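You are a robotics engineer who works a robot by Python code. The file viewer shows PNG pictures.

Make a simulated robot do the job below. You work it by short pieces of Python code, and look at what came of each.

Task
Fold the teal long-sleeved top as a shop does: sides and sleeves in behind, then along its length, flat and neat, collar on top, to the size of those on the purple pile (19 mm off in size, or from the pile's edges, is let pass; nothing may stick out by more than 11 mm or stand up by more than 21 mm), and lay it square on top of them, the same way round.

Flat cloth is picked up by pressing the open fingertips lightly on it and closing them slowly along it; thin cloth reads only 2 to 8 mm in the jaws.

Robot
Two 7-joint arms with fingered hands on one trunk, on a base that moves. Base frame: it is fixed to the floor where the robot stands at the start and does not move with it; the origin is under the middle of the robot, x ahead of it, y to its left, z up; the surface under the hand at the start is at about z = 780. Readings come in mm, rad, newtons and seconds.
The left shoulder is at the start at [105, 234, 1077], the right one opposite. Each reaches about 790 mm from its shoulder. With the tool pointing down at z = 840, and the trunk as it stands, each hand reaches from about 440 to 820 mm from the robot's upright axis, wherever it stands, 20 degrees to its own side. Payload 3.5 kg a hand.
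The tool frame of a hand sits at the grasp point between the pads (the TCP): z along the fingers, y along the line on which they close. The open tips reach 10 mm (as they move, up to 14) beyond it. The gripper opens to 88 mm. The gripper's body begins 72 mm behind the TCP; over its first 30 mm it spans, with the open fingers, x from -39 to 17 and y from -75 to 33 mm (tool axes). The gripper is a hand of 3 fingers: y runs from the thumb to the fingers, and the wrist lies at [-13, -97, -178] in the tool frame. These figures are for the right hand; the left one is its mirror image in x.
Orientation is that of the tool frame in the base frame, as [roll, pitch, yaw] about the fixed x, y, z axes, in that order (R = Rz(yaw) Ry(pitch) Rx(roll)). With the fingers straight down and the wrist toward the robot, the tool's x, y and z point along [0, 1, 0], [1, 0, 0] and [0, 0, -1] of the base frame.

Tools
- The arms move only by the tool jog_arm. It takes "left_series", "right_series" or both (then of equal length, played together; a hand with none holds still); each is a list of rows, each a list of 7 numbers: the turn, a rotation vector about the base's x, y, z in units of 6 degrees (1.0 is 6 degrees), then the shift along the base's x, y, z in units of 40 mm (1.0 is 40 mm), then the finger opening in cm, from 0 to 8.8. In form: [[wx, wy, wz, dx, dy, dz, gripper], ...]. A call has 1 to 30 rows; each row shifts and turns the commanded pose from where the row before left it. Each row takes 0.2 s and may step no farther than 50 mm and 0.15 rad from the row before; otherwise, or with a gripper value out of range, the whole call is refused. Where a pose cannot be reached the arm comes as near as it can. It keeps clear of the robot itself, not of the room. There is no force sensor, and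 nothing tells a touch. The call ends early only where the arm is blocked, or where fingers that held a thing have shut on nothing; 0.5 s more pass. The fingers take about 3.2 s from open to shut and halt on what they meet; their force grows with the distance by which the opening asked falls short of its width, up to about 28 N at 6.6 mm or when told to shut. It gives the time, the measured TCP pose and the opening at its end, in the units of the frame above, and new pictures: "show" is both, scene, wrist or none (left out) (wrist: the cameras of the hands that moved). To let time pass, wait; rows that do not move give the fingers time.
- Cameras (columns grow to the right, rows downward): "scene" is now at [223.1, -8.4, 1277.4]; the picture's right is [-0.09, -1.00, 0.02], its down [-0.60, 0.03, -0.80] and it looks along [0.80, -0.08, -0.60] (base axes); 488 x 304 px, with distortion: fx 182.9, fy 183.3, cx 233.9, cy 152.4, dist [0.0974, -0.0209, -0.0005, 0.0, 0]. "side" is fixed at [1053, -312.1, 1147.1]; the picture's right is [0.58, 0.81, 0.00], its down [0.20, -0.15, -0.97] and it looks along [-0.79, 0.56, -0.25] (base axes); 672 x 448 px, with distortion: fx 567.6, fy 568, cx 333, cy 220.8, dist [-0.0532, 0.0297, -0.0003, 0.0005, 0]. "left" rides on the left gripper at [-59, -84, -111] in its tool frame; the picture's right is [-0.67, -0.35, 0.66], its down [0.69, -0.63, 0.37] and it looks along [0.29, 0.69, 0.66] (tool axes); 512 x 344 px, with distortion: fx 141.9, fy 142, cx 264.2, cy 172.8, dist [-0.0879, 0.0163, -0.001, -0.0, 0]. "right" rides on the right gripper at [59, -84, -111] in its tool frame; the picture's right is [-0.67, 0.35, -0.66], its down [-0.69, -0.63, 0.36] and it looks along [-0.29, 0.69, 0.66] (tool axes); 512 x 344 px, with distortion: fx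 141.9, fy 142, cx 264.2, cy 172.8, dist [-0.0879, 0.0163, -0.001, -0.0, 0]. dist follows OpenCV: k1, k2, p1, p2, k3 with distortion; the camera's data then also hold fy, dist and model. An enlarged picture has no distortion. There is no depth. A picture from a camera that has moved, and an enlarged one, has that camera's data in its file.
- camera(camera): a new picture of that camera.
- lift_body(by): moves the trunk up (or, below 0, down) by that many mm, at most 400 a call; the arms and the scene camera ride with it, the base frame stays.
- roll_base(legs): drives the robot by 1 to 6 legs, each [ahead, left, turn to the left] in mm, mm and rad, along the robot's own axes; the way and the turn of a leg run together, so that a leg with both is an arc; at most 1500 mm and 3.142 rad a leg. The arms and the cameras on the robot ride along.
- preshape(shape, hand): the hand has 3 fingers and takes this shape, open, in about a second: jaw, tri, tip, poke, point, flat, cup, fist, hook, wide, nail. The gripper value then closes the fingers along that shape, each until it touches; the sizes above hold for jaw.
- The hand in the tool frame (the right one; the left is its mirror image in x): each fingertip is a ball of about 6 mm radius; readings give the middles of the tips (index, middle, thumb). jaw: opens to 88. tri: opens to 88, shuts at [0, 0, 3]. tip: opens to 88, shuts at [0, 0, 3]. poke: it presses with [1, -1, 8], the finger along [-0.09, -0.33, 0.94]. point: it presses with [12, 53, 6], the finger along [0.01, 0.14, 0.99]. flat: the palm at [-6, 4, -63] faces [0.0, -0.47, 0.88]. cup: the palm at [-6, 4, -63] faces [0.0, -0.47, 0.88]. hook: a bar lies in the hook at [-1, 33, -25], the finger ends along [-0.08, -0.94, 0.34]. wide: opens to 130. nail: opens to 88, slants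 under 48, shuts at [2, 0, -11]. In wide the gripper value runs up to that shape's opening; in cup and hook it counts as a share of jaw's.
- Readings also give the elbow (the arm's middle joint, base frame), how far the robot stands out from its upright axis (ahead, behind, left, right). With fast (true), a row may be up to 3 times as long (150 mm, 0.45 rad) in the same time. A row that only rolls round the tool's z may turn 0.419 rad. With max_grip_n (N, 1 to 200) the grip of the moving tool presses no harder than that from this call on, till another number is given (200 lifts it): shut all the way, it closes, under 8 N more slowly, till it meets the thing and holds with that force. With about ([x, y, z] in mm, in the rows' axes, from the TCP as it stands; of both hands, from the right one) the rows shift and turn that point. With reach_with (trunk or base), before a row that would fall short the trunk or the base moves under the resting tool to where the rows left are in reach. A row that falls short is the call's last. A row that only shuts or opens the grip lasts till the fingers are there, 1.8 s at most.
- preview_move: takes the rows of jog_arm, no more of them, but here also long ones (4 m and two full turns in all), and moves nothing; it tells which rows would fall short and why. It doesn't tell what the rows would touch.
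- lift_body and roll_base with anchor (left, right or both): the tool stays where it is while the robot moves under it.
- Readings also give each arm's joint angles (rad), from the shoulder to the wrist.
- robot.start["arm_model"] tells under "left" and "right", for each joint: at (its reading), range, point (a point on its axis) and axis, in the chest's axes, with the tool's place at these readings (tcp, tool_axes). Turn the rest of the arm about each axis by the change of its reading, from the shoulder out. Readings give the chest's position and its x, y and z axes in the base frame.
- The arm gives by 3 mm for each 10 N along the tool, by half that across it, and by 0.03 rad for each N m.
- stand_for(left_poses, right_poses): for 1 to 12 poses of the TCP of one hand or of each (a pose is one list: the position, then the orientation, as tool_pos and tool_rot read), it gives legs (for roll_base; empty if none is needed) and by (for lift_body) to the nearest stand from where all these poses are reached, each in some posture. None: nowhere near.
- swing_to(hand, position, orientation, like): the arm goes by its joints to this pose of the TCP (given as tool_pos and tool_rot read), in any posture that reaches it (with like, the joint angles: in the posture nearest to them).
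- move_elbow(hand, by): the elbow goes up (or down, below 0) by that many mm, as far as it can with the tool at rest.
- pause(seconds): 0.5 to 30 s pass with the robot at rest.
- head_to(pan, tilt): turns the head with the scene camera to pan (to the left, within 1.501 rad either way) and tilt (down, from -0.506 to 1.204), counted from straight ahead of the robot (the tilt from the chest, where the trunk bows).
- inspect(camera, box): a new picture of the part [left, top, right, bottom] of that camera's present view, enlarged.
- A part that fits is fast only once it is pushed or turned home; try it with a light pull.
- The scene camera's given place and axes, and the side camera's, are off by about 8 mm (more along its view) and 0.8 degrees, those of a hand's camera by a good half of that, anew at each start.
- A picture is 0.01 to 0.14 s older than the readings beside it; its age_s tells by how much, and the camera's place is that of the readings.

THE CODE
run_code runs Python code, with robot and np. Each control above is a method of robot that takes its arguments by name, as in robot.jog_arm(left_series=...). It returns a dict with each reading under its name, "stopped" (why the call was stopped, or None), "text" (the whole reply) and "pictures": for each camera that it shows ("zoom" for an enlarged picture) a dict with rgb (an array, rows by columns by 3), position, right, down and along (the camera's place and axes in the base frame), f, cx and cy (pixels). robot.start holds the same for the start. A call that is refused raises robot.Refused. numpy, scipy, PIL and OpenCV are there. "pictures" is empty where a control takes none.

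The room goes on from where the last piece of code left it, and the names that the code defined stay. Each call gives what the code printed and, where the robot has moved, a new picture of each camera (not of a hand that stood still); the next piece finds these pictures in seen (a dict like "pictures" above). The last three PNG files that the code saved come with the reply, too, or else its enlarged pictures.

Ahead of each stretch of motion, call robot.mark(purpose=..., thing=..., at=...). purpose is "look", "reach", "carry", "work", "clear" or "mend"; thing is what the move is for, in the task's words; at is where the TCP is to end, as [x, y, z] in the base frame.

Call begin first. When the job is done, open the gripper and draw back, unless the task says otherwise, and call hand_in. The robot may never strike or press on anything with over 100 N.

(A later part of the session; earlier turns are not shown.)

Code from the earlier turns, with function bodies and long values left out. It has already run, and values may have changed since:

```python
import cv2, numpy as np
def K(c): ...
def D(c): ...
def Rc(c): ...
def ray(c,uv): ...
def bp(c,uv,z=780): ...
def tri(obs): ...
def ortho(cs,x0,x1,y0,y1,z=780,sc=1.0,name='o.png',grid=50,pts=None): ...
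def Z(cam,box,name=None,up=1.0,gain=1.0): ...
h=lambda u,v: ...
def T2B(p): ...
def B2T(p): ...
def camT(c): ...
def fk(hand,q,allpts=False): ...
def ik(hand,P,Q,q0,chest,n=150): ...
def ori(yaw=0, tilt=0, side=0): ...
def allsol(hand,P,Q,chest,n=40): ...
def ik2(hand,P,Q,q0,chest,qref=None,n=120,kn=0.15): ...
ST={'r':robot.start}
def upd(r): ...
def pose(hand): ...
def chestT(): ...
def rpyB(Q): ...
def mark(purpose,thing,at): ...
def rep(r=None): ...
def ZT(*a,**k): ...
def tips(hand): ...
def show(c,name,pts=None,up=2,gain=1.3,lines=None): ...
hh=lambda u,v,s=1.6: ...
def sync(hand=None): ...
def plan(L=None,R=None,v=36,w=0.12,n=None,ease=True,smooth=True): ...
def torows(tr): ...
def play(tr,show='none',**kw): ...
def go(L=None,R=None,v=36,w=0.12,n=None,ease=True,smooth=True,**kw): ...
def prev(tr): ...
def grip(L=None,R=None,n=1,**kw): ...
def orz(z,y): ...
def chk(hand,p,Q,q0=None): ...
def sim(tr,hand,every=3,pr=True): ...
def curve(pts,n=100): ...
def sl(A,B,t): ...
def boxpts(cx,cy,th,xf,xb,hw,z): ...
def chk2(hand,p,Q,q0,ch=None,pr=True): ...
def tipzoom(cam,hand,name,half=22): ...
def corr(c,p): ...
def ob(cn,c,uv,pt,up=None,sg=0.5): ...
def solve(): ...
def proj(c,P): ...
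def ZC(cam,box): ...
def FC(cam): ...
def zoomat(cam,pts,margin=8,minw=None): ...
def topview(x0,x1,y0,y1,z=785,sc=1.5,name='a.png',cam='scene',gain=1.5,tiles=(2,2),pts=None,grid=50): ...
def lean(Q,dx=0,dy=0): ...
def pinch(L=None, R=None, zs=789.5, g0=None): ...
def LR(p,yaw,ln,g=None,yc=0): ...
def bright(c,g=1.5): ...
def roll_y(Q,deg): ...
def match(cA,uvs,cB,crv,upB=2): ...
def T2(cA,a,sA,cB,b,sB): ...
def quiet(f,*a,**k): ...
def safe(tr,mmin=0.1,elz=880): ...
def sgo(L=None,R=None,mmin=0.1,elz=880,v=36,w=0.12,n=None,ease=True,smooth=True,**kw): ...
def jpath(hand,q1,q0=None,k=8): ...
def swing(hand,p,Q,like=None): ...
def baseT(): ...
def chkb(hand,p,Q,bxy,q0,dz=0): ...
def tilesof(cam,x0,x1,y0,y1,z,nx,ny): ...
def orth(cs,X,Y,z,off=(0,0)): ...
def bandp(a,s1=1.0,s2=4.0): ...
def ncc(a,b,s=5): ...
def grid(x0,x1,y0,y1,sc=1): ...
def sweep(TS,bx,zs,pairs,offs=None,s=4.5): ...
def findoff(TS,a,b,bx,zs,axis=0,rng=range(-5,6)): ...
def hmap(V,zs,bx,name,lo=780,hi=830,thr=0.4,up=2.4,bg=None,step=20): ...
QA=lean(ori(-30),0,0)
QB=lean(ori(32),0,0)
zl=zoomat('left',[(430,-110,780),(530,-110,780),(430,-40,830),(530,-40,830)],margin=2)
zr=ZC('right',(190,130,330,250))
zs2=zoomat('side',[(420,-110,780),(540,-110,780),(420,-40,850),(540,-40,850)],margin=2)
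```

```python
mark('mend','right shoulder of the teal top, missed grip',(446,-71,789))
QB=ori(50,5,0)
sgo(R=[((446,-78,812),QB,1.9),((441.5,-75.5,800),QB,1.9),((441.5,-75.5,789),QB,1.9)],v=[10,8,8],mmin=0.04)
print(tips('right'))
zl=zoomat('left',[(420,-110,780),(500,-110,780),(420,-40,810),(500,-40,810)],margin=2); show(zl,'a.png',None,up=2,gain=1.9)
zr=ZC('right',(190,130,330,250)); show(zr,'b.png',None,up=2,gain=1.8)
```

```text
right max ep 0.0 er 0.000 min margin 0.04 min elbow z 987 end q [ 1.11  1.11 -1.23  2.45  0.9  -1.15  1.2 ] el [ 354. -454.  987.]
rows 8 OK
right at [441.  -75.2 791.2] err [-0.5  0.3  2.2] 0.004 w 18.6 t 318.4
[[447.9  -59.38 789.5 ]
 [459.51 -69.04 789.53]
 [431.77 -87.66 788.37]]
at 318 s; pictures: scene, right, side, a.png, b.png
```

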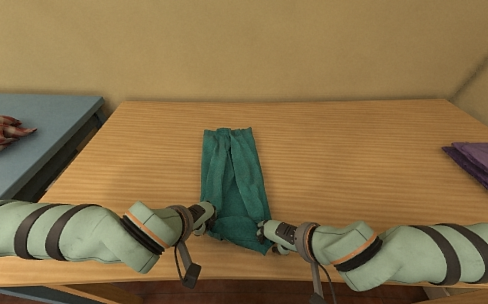

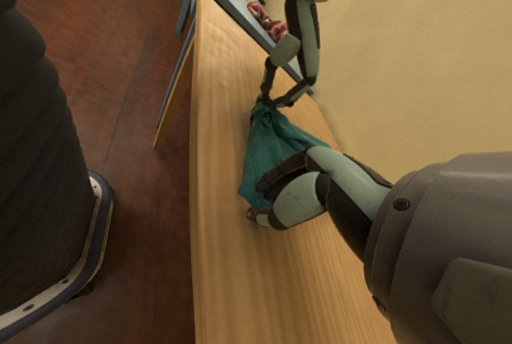

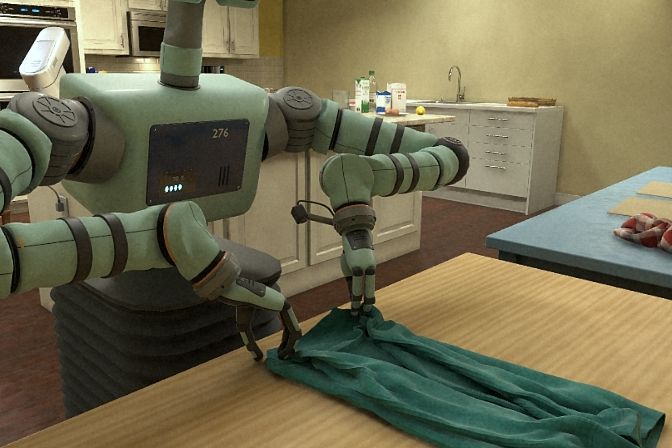

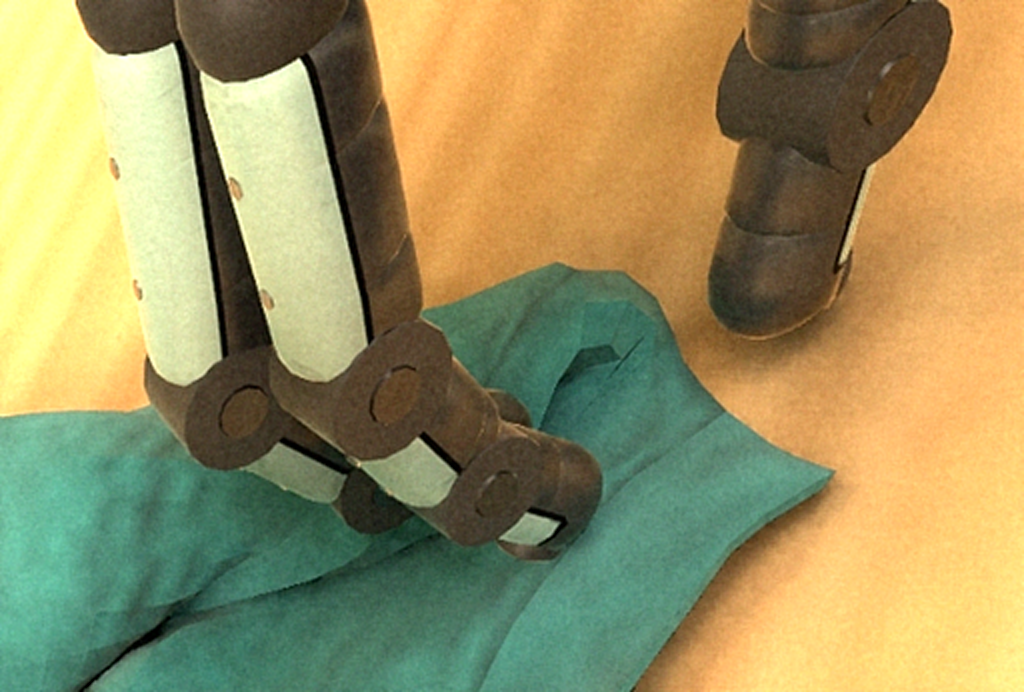

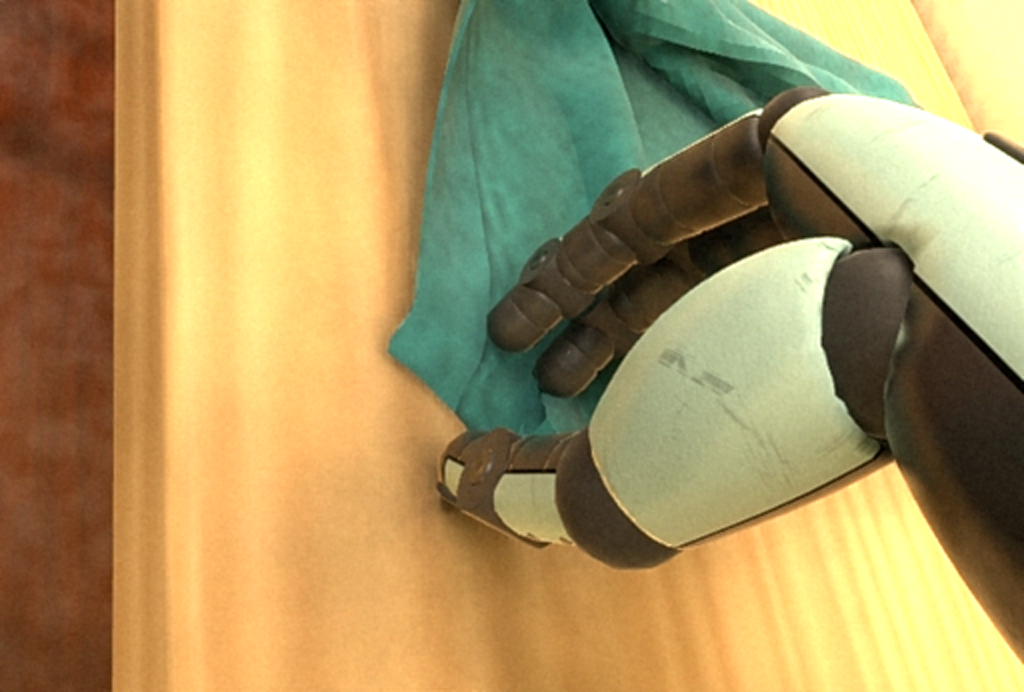

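```python
QB2=ori(50,9,0)
sgo(R=[((442.5,-74.5,787.6),ori(50,8,0),1.7),((448,-68,787.8),QB2,0.0)],n=6,ease=False,mmin=0.02)
pinch(R=1)
print(tips('right'))
zl=zoomat('left',[(420,-110,780),(500,-110,780),(420,-40,810),(500,-40,810)],margin=2); show(zl,'a.png',None,up=2,gain=1.9)
zr=ZC('right',(190,130,330,250)); show(zr,'b.png',None,up=2,gain=1.8)
```

```text
right max ep 0.0 er 0.000 min margin 0.06 min elbow z 980 end q [ 1.08  1.1  -1.22  2.43  0.78 -1.09  1.2 ] el [ 349. -455.  980.]
rows 6 OK
right at [447.2 -67.7 790.3] err [-0.8  0.3  2.5] 0.003 w 0.0 t 320.1
grip {'right_series': 0.0} None t 320.8
[[443.47 -63.49 787.4 ]
 [457.01 -71.14 788.49]
 [451.49 -64.78 790.7 ]]
at 321 s; pictures: scene, right, side, a.png, b.png
```

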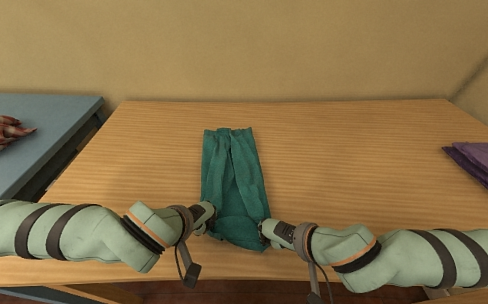

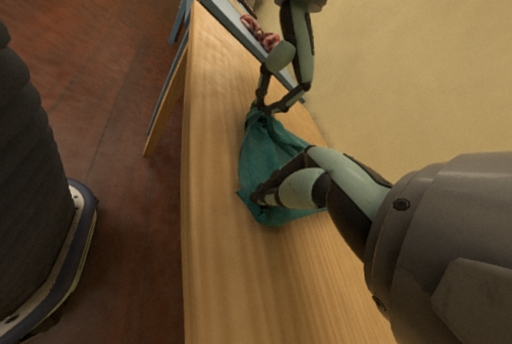

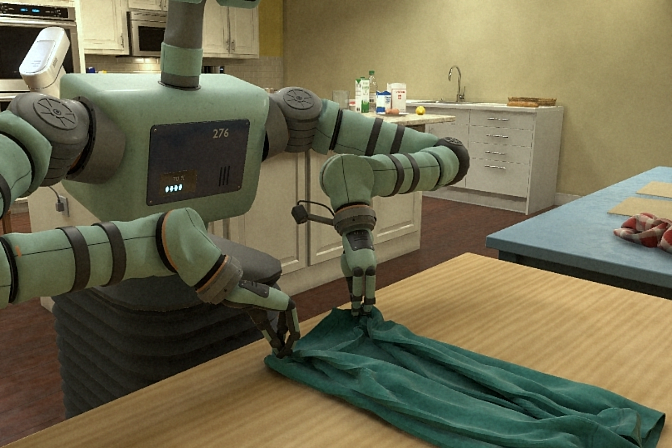

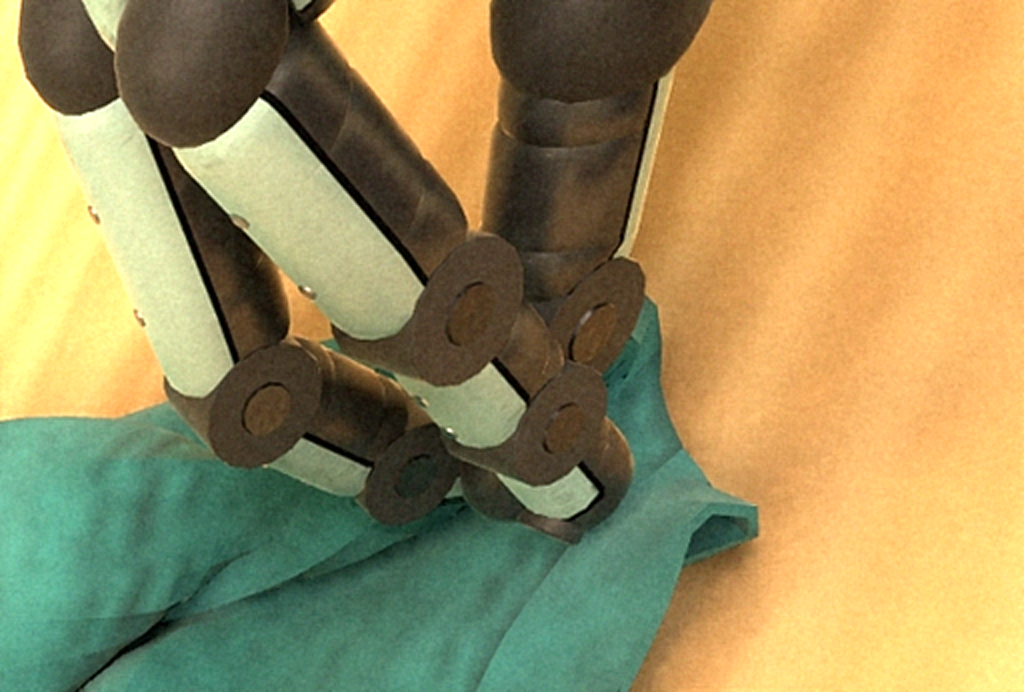

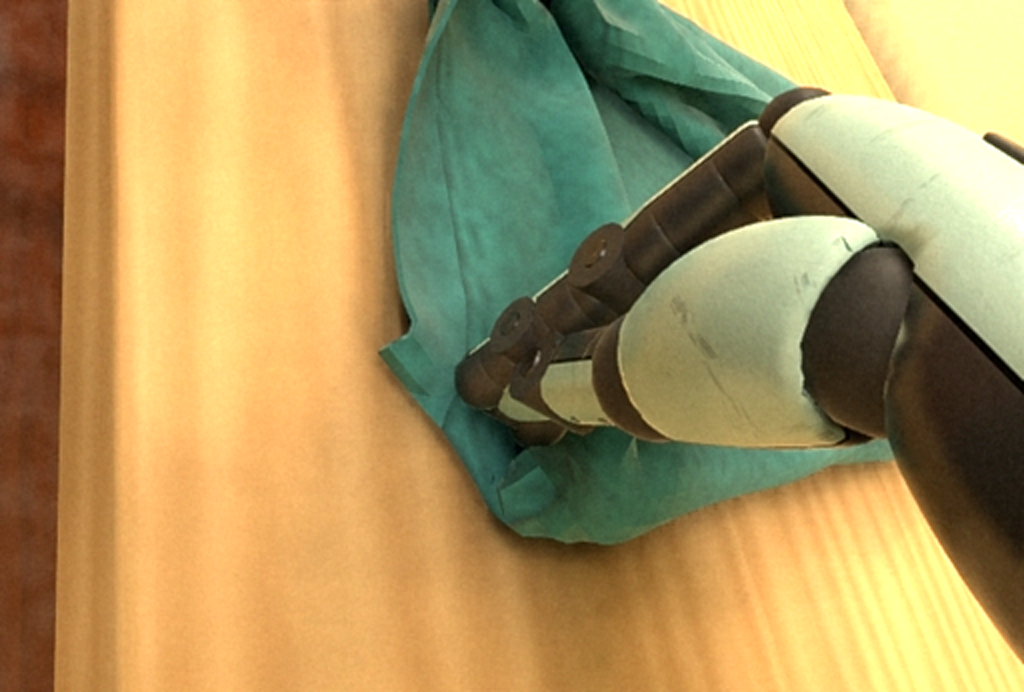

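```python
sgo(R=[((452,-72,806),ori(52,4,0),0.6),((462,-86,826),ori(62,2,0),3.0)],v=10,mmin=0.02)
zl=zoomat('left',[(420,-110,780),(500,-110,780),(420,-40,810),(500,-40,810)],margin=2); show(zl,'a.png',None,up=2,gain=1.9)
zr=zoomat('right',[(420,-110,780),(500,-110,780),(420,-40,800),(500,-40,800)],margin=2); show(zr,'b.png',None,up=2,gain=1.8)
zs2=zoomat('side',[(420,-110,780),(540,-110,780),(420,-40,830),(540,-40,830)],margin=2); show(zs2,'c.png',None,up=1.6,gain=1.7)
```

```text
right max ep 0.0 er 0.000 min margin 0.08 min elbow z 987 end q [ 1.34  1.22 -1.27  2.36  1.28 -0.93  0.77] el [ 363. -459. 1049.]
rows 7 OK
right at [461.3 -85.7 826. ] err [-0.7  0.3  0. ] 0.006 w 25.4 t 322.7
at 323 s; pictures: scene, right, side, a.png, b.png, c.png
```

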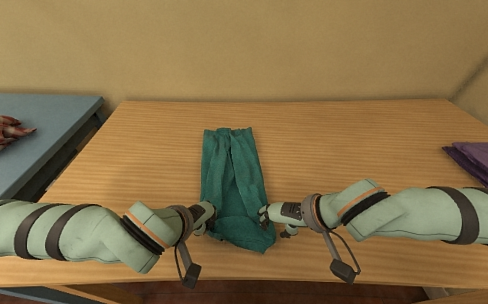

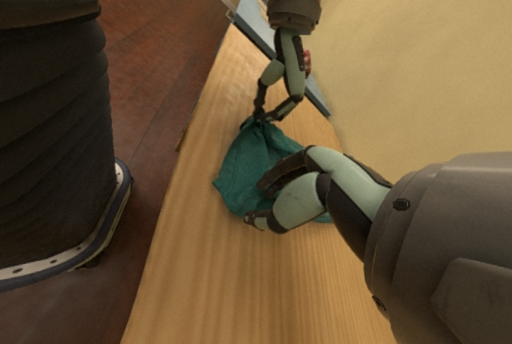

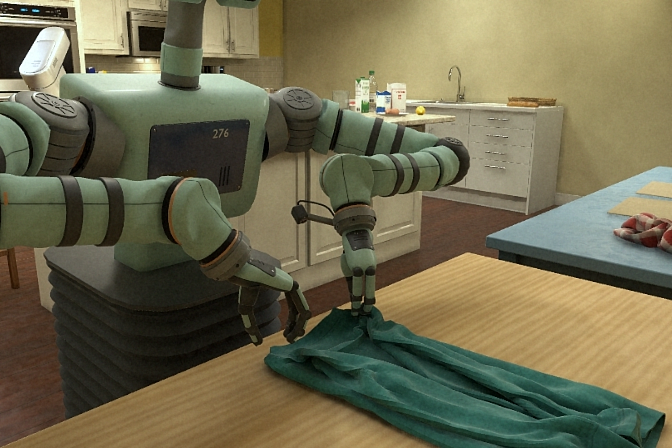

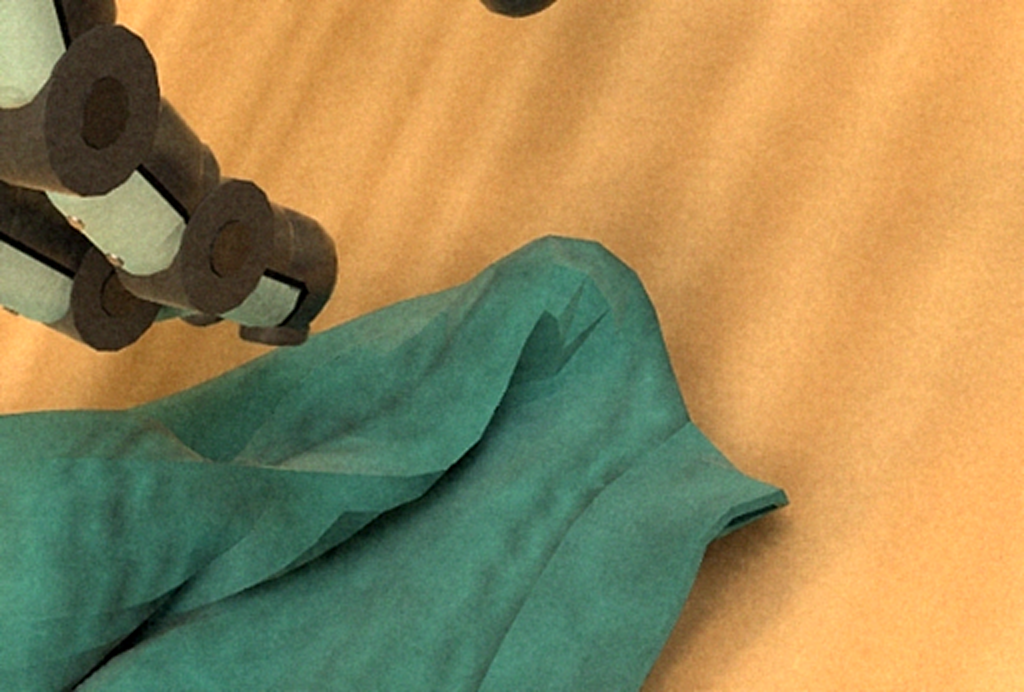

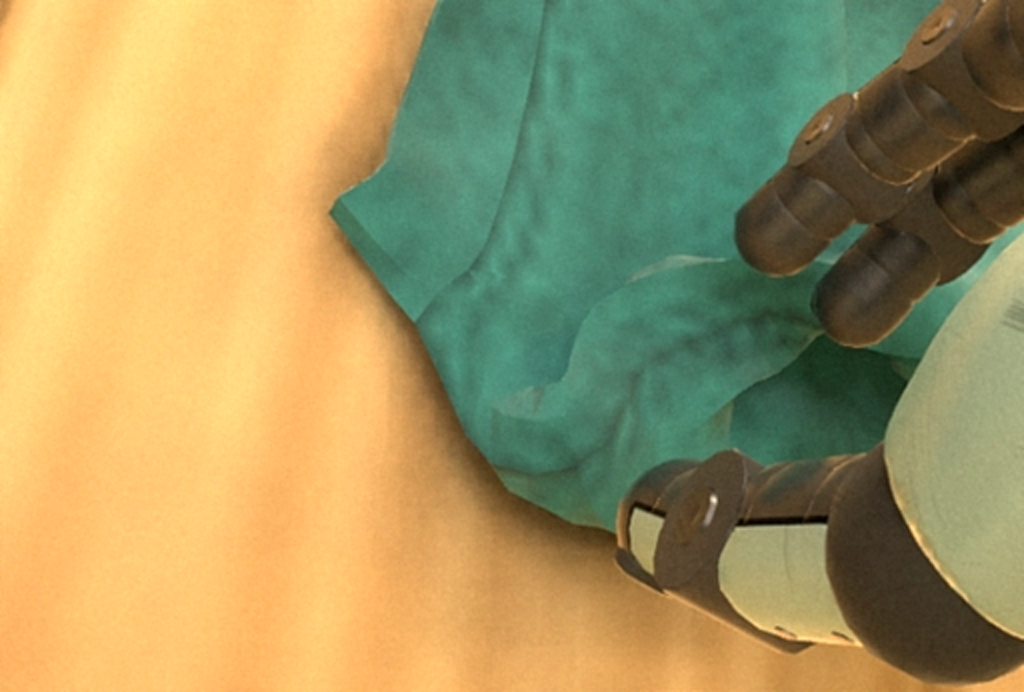

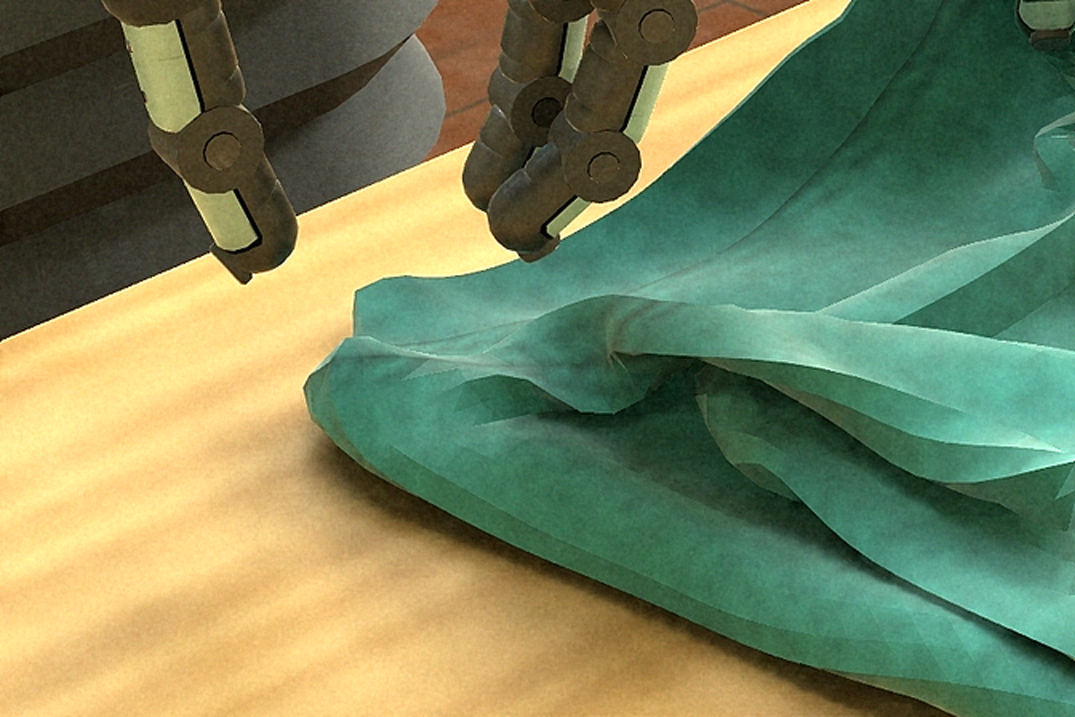

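```python
QB=ori(60,20,0)
def tcp_for_thumb(hand,th,Q,g):
    w=g*10; loc=np.array([0,-(w/2+6.5),3-1.5*min(1,w/25)])
    return np.array(th,float)-Q@loc
p0=tcp_for_thumb('right',(446,-107,786.0),QB,3.4);print(p0)
sgo(R=[(p0+[0,0,16],QB,3.4),(p0,QB,3.4)],v=[12,8],mmin=0.03)
print(tips('right'))
zl=zoomat('left',[(420,-110,780),(500,-110,780),(420,-40,810),(500,-40,810)],margin=2); show(zl,'a.png',None,up=2,gain=1.9)
zr=ZC('right',(190,130,330,250)); show(zr,'b.png',None,up=2,gain=1.8)
zs2=zoomat('side',[(420,-110,780),(540,-110,780),(420,-40,830),(540,-40,830)],margin=2); show(zs2,'c.png',None,up=1.6,gain=1.7)
```

```text
[456.78 -88.32 795.45]
right max ep 0.0 er 0.000 min margin 0.10 min elbow z 989 end q [ 0.9   1.26 -1.11  2.38  0.69 -0.57  0.78] el [ 302. -492.  989.]
rows 7 OK
right at [455.8 -88.3 797.5] err [-1.   0.   2.1] 0.004 w 32.4 t 324.3
[[ 462.76  -65.68  801.26]
 [ 476.2   -74.02  800.93]
 [ 446.47 -106.02  788.39]]
at 325 s; pictures: scene, right, side, a.png, b.png, c.png
```

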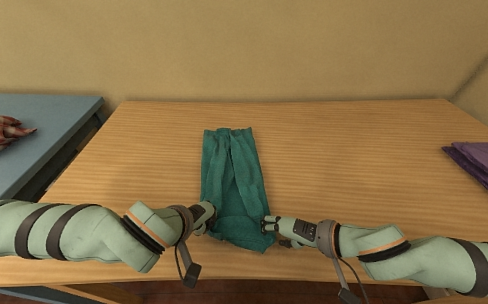

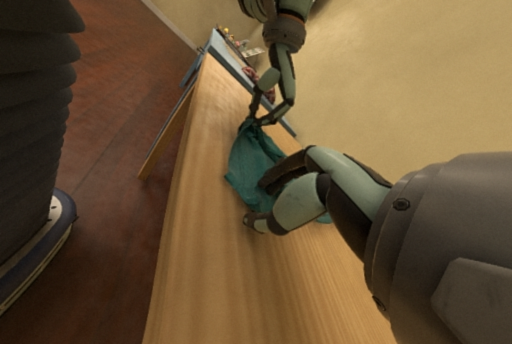

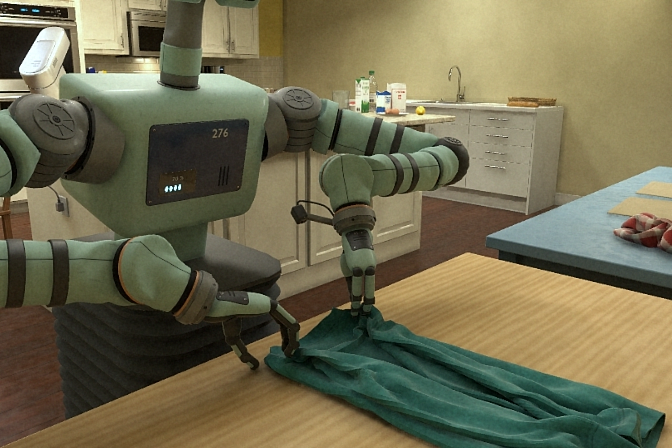

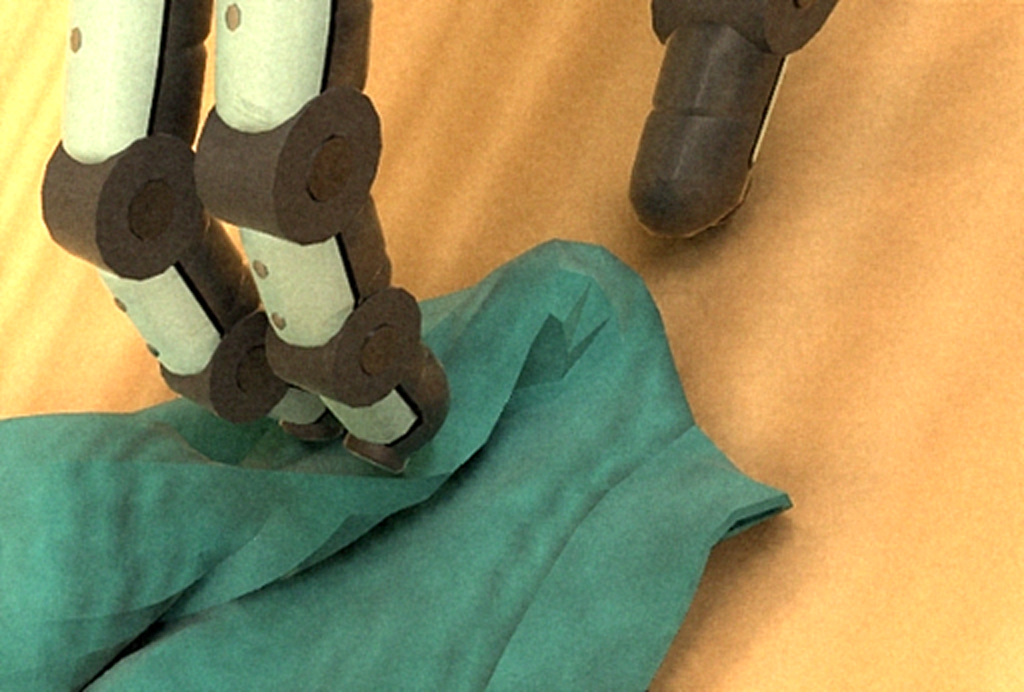

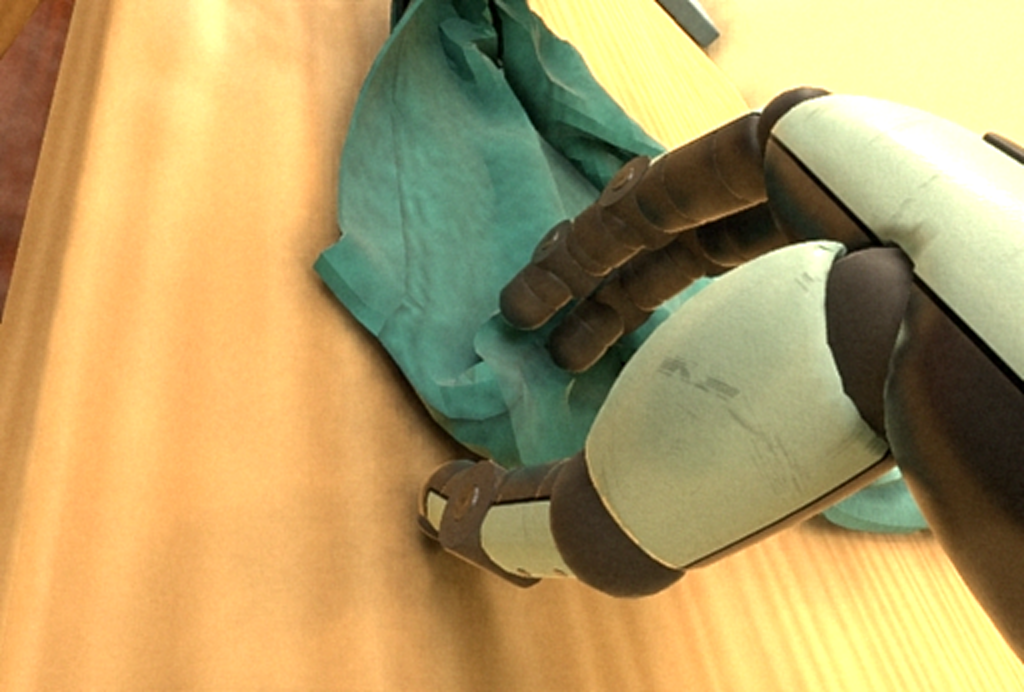

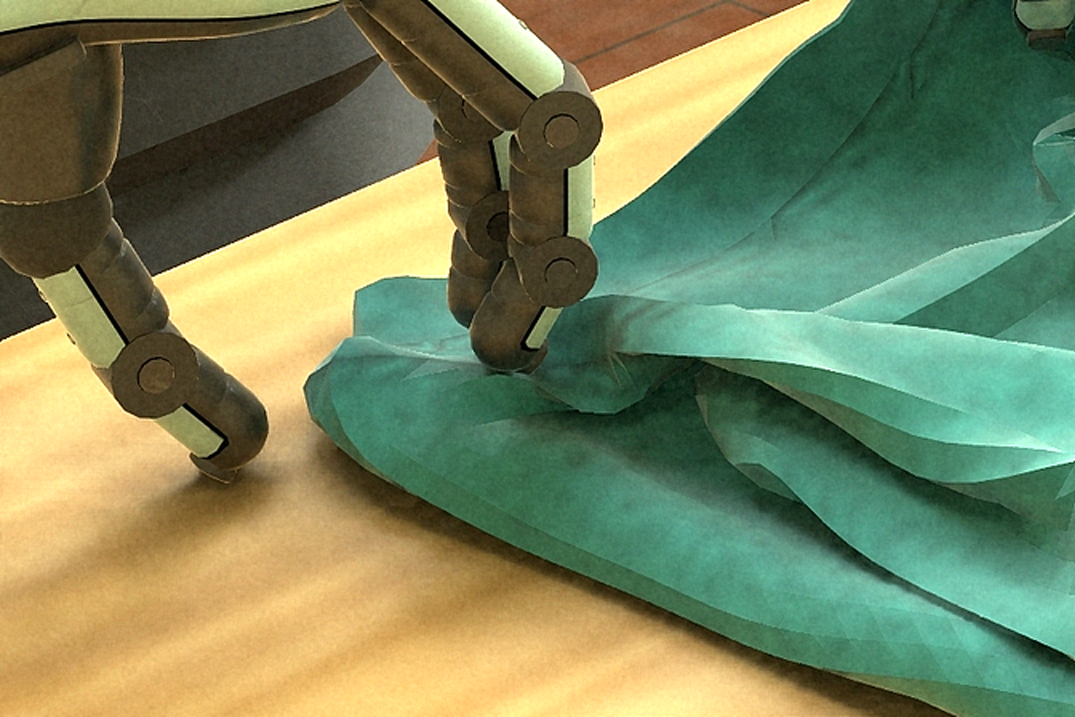

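```python
p1=tcp_for_thumb('right',(454,-93,787.3),QB,1.9);print(p1)
sgo(R=[(p1,QB,1.9)],n=4,ease=False,mmin=0.03)
print(tips('right'))
zl=zoomat('left',[(420,-110,780),(500,-110,780),(420,-40,810),(500,-40,810)],margin=2); show(zl,'a.png',None,up=2,gain=1.9)
zr=ZC('right',(190,130,330,250)); show(zr,'b.png',None,up=2,gain=1.8)
zs2=zoomat('side',[(420,-110,780),(540,-110,780),(420,-40,830),(540,-40,830)],margin=2); show(zs2,'c.png',None,up=1.6,gain=1.7)
```

```text
[461.2  -80.53 794.52]
right max ep 0.0 er 0.000 min margin 0.14 min elbow z 984 end q [ 0.92  1.22 -1.12  2.36  0.7  -0.59  0.79] el [ 308. -486.  984.]
rows 4 OK
right at [460.9 -80.6 794.3] err [-0.3 -0.  -0.2] 0.004 w 11.6 t 325.8
[[460.39 -69.87 795.22]
 [473.73 -77.16 796.05]
 [458.14 -82.4  793.98]]
at 326 s; pictures: scene, right, side, a.png, b.png, c.png
```

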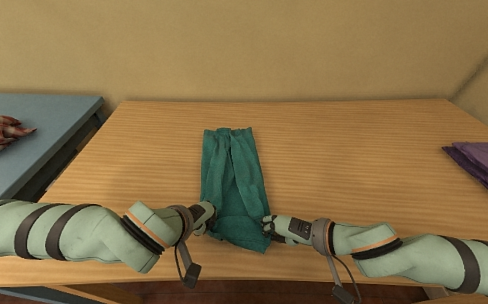

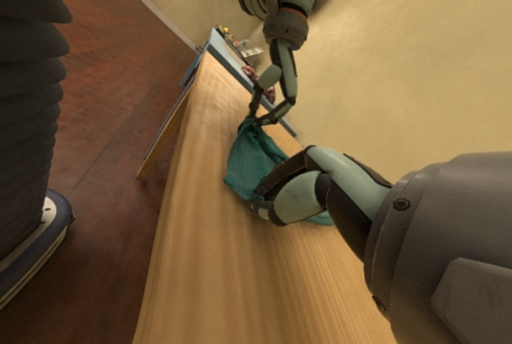

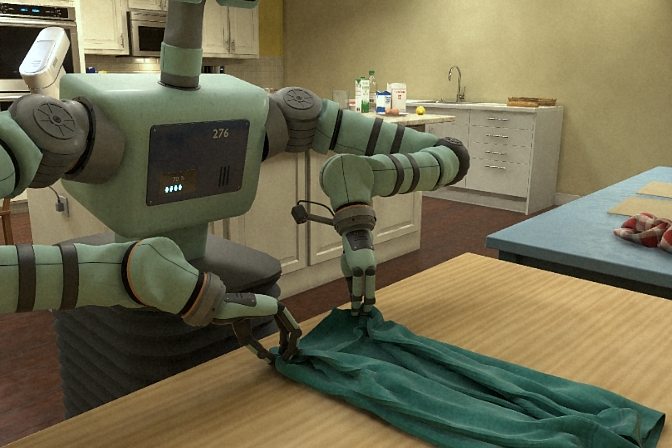

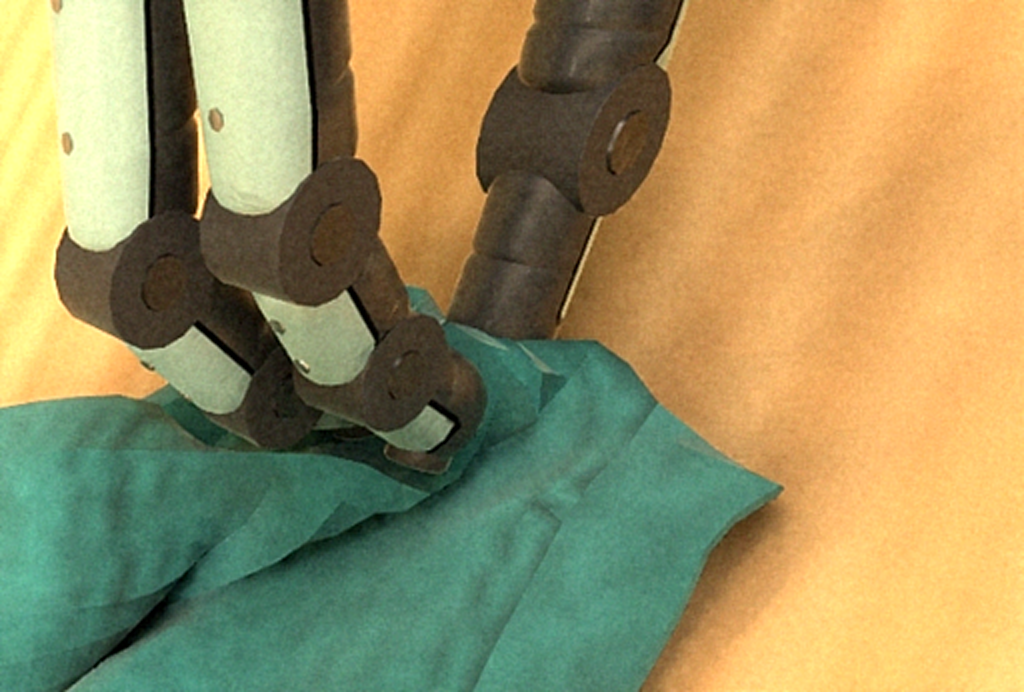

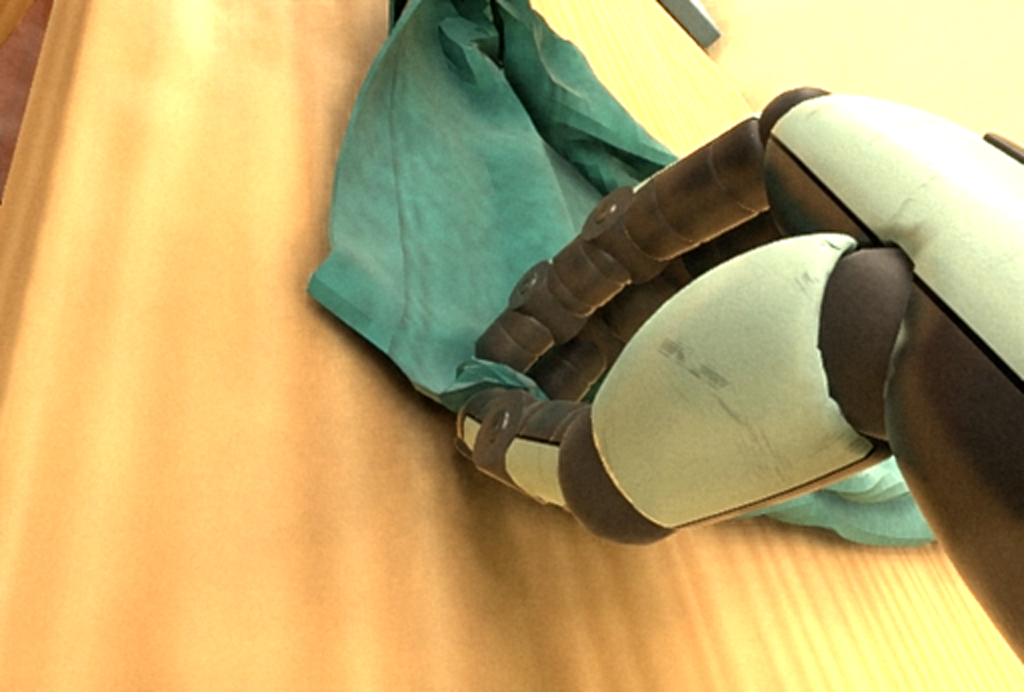

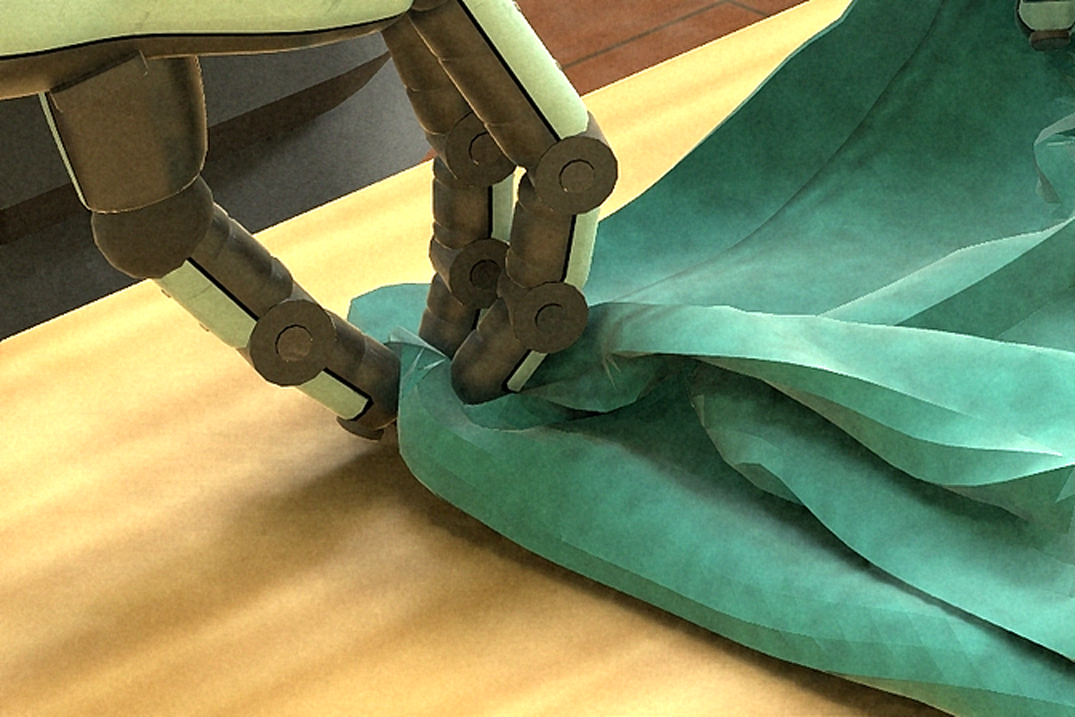

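```python
go(R=[((461,-81,792),QB,0.0)],n=3,ease=False)
pinch(R=1)
mark('work','collar half of the teal top',(824,101,815))
sgo(L=[((470,74,822),QA,0),((478,75,845),QA,0)],R=[((464,-80,816),ori(54,12,0),0),((475,-79,846),ori(46,4,0),0)],v=12,mmin=0.04)
zl=zoomat('left',[(430,-110,780),(540,-110,780),(430,-40,870),(540,-40,870)],margin=2); show(zl,'a.png',None,up=2,gain=1.9)
zr=ZC('right',(150,80,370,290)); show(zr,'b.png',None,up=2,gain=1.8)
zs2=zoomat('side',[(420,-110,780),(700,-110,780),(420,90,870),(700,100,800)],margin=2); show(zs2,'c.png',None,up=1.6,gain=1.7)
```

```text
right at [460.9 -81.1 792. ] err [-0.1 -0.1  0. ] 0.003 w 4.6 t 327.7
grip {'right_series': 3.5} None t 328.1
left max ep 0.0 er 0.000 min margin 0.10 min elbow z 992 end q [ 1.29  1.01 -1.11  2.41  1.26 -1.61  1.65] el [ 393.  421. 1013.]
right max ep 0.0 er 0.000 min margin 0.08 min elbow z 985 end q [ 1.26  1.14 -1.11  2.42  1.18 -1.24  1.22] el [ 369. -451. 1025.]
rows 7 OK
left at [477.9  74.2 845.1] err [-0.1 -0.8  0.1] 0.003 w 1.9 t 330.1
right at [475.3 -78.8 846.1] err [0.3 0.2 0.1] 0.002 w 3.0 t 330.1
at 330 s; pictures: scene, right, left, side, a.png, b.png, c.png
```

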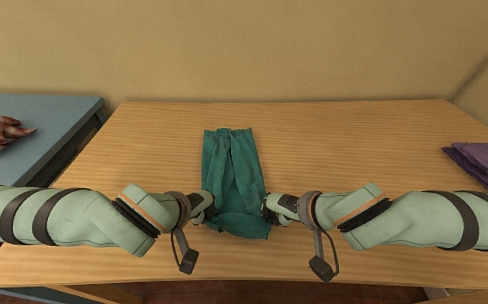

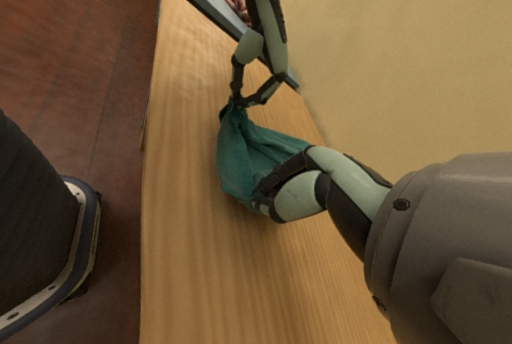

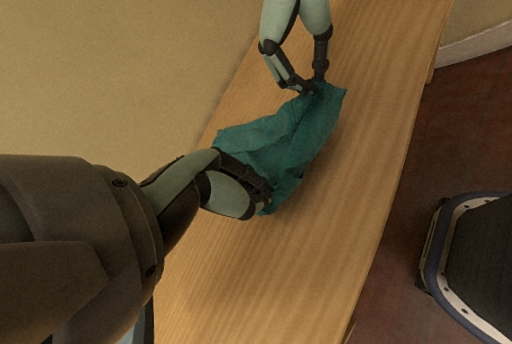

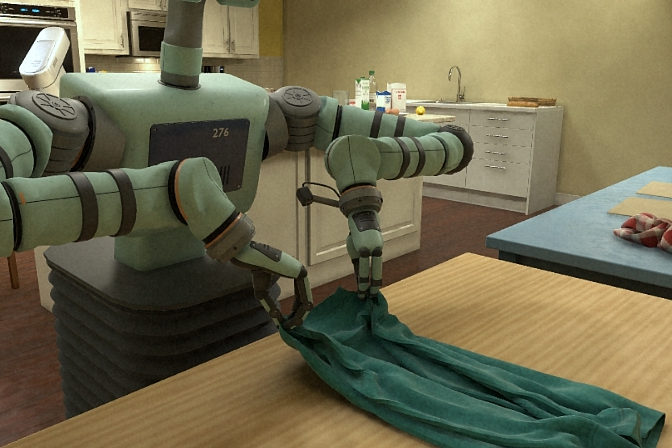

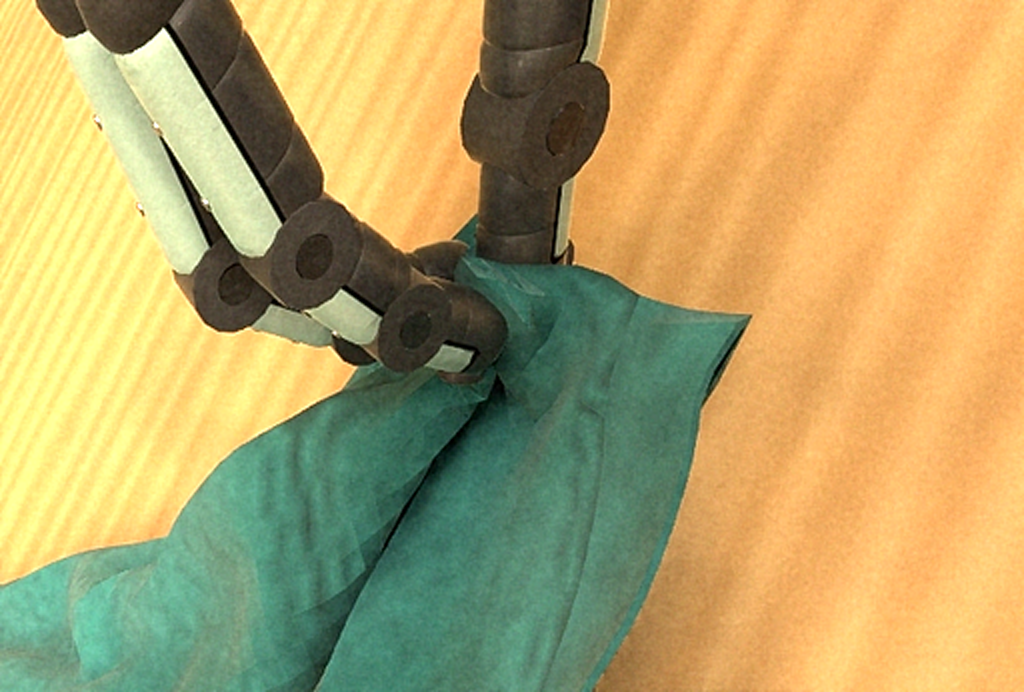

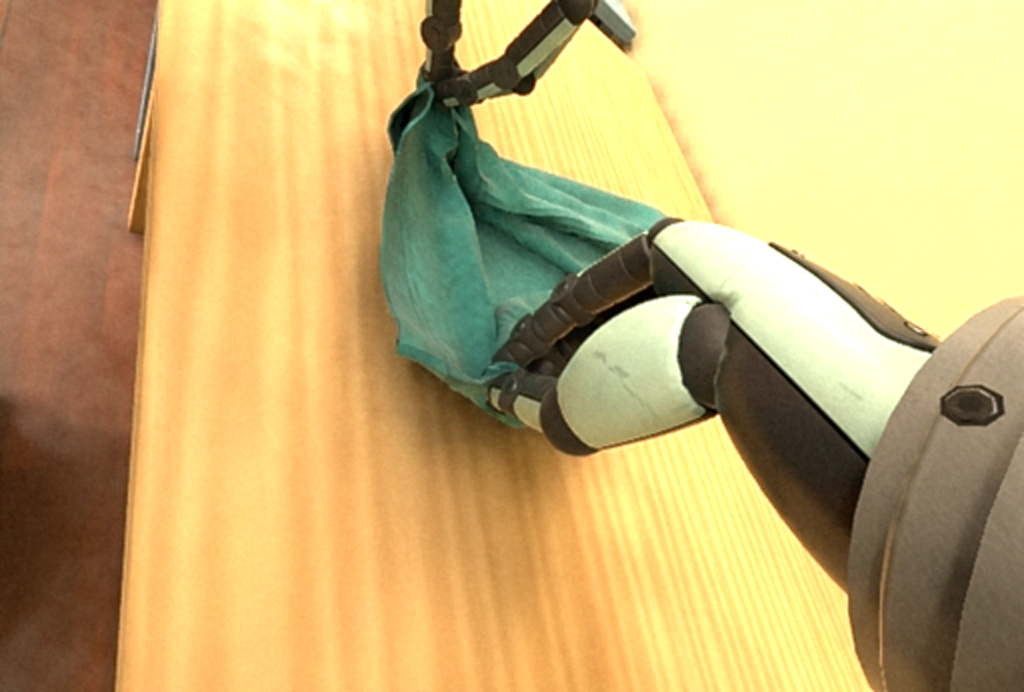

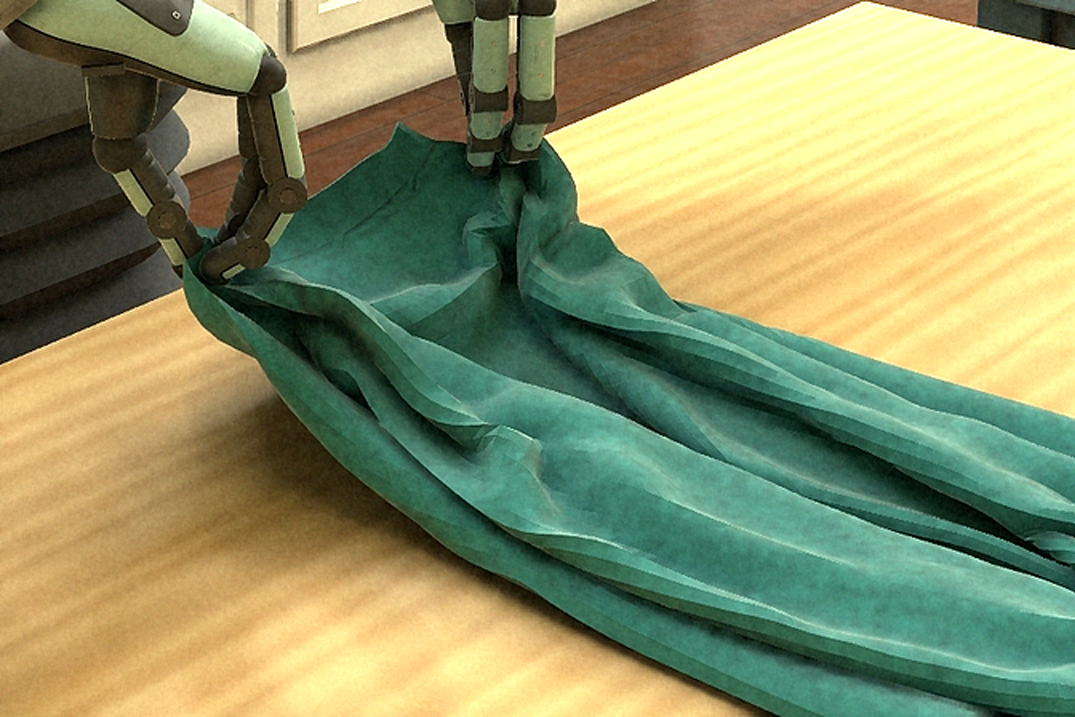

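```python
sgo(L=[((512,82,893),ori(-26),0),((560,86,926),ori(-22),0)],R=[((512,-82,897),ori(38),0),((566,-78,932),ori(31),0)],v=22,mmin=0.04)
zs2=zoomat('side',[(420,-110,780),(880,-60,780),(500,90,960),(880,130,800)],margin=2); show(zs2,'c.png',None,up=1.6,gain=1.6)
r=upd(robot.roll_base(legs=[[88,6,0.01]])); sync(); print(r['stopped'],baseT()); rep()
zs2=zoomat('side',[(420,-110,780),(880,-60,780),(500,90,960),(880,130,800)],margin=2); show(zs2,'b.png',None,up=1.6,gain=1.6)
topview(400,920,-200,200,z=790,sc=2.2,name='a.png',gain=1.6)
```

```text
left max ep 0.0 er 0.000 min margin 0.11 min elbow z 1020 end q [ 1.5   1.04 -1.02  2.15  1.54 -1.64  1.57] el [ 408.  411. 1069.]
right max ep 0.0 er 0.000 min margin 0.11 min elbow z 1036 end q [ 1.59  1.07 -1.11  2.1   1.57 -1.43  1.32] el [ 406. -413. 1090.]
rows 8 OK
left at [560.   85.7 925.9] err [-0.  -0.3 -0.1] 0.005 w 1.9 t 332.1
right at [565.7 -77.3 932. ] err [-0.3  0.7  0. ] 0.005 w 3.0 t 332.1
None (array([141.54,   7.62]), 0.215)
t 334.4 stopped None
left [644.6  96.3 926.5] y [ 0.93 -0.37  0.  ] z [ 0.01  0.   -1.  ] w 1.9 q [ 1.52  1.04 -1.03  2.17  1.54 -1.64  1.59] el [ 490.  421. 1074.]
right [651.5 -66.8 932.1] y [0.85 0.53 0.01] z [ 0.01  0.   -1.  ] w 3.0 q [ 1.6   1.09 -1.11  2.12  1.56 -1.43  1.34] el [ 494. -405. 1094.]
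at 334 s; pictures: scene, right, left, side, c.png, b.png, a.png
```

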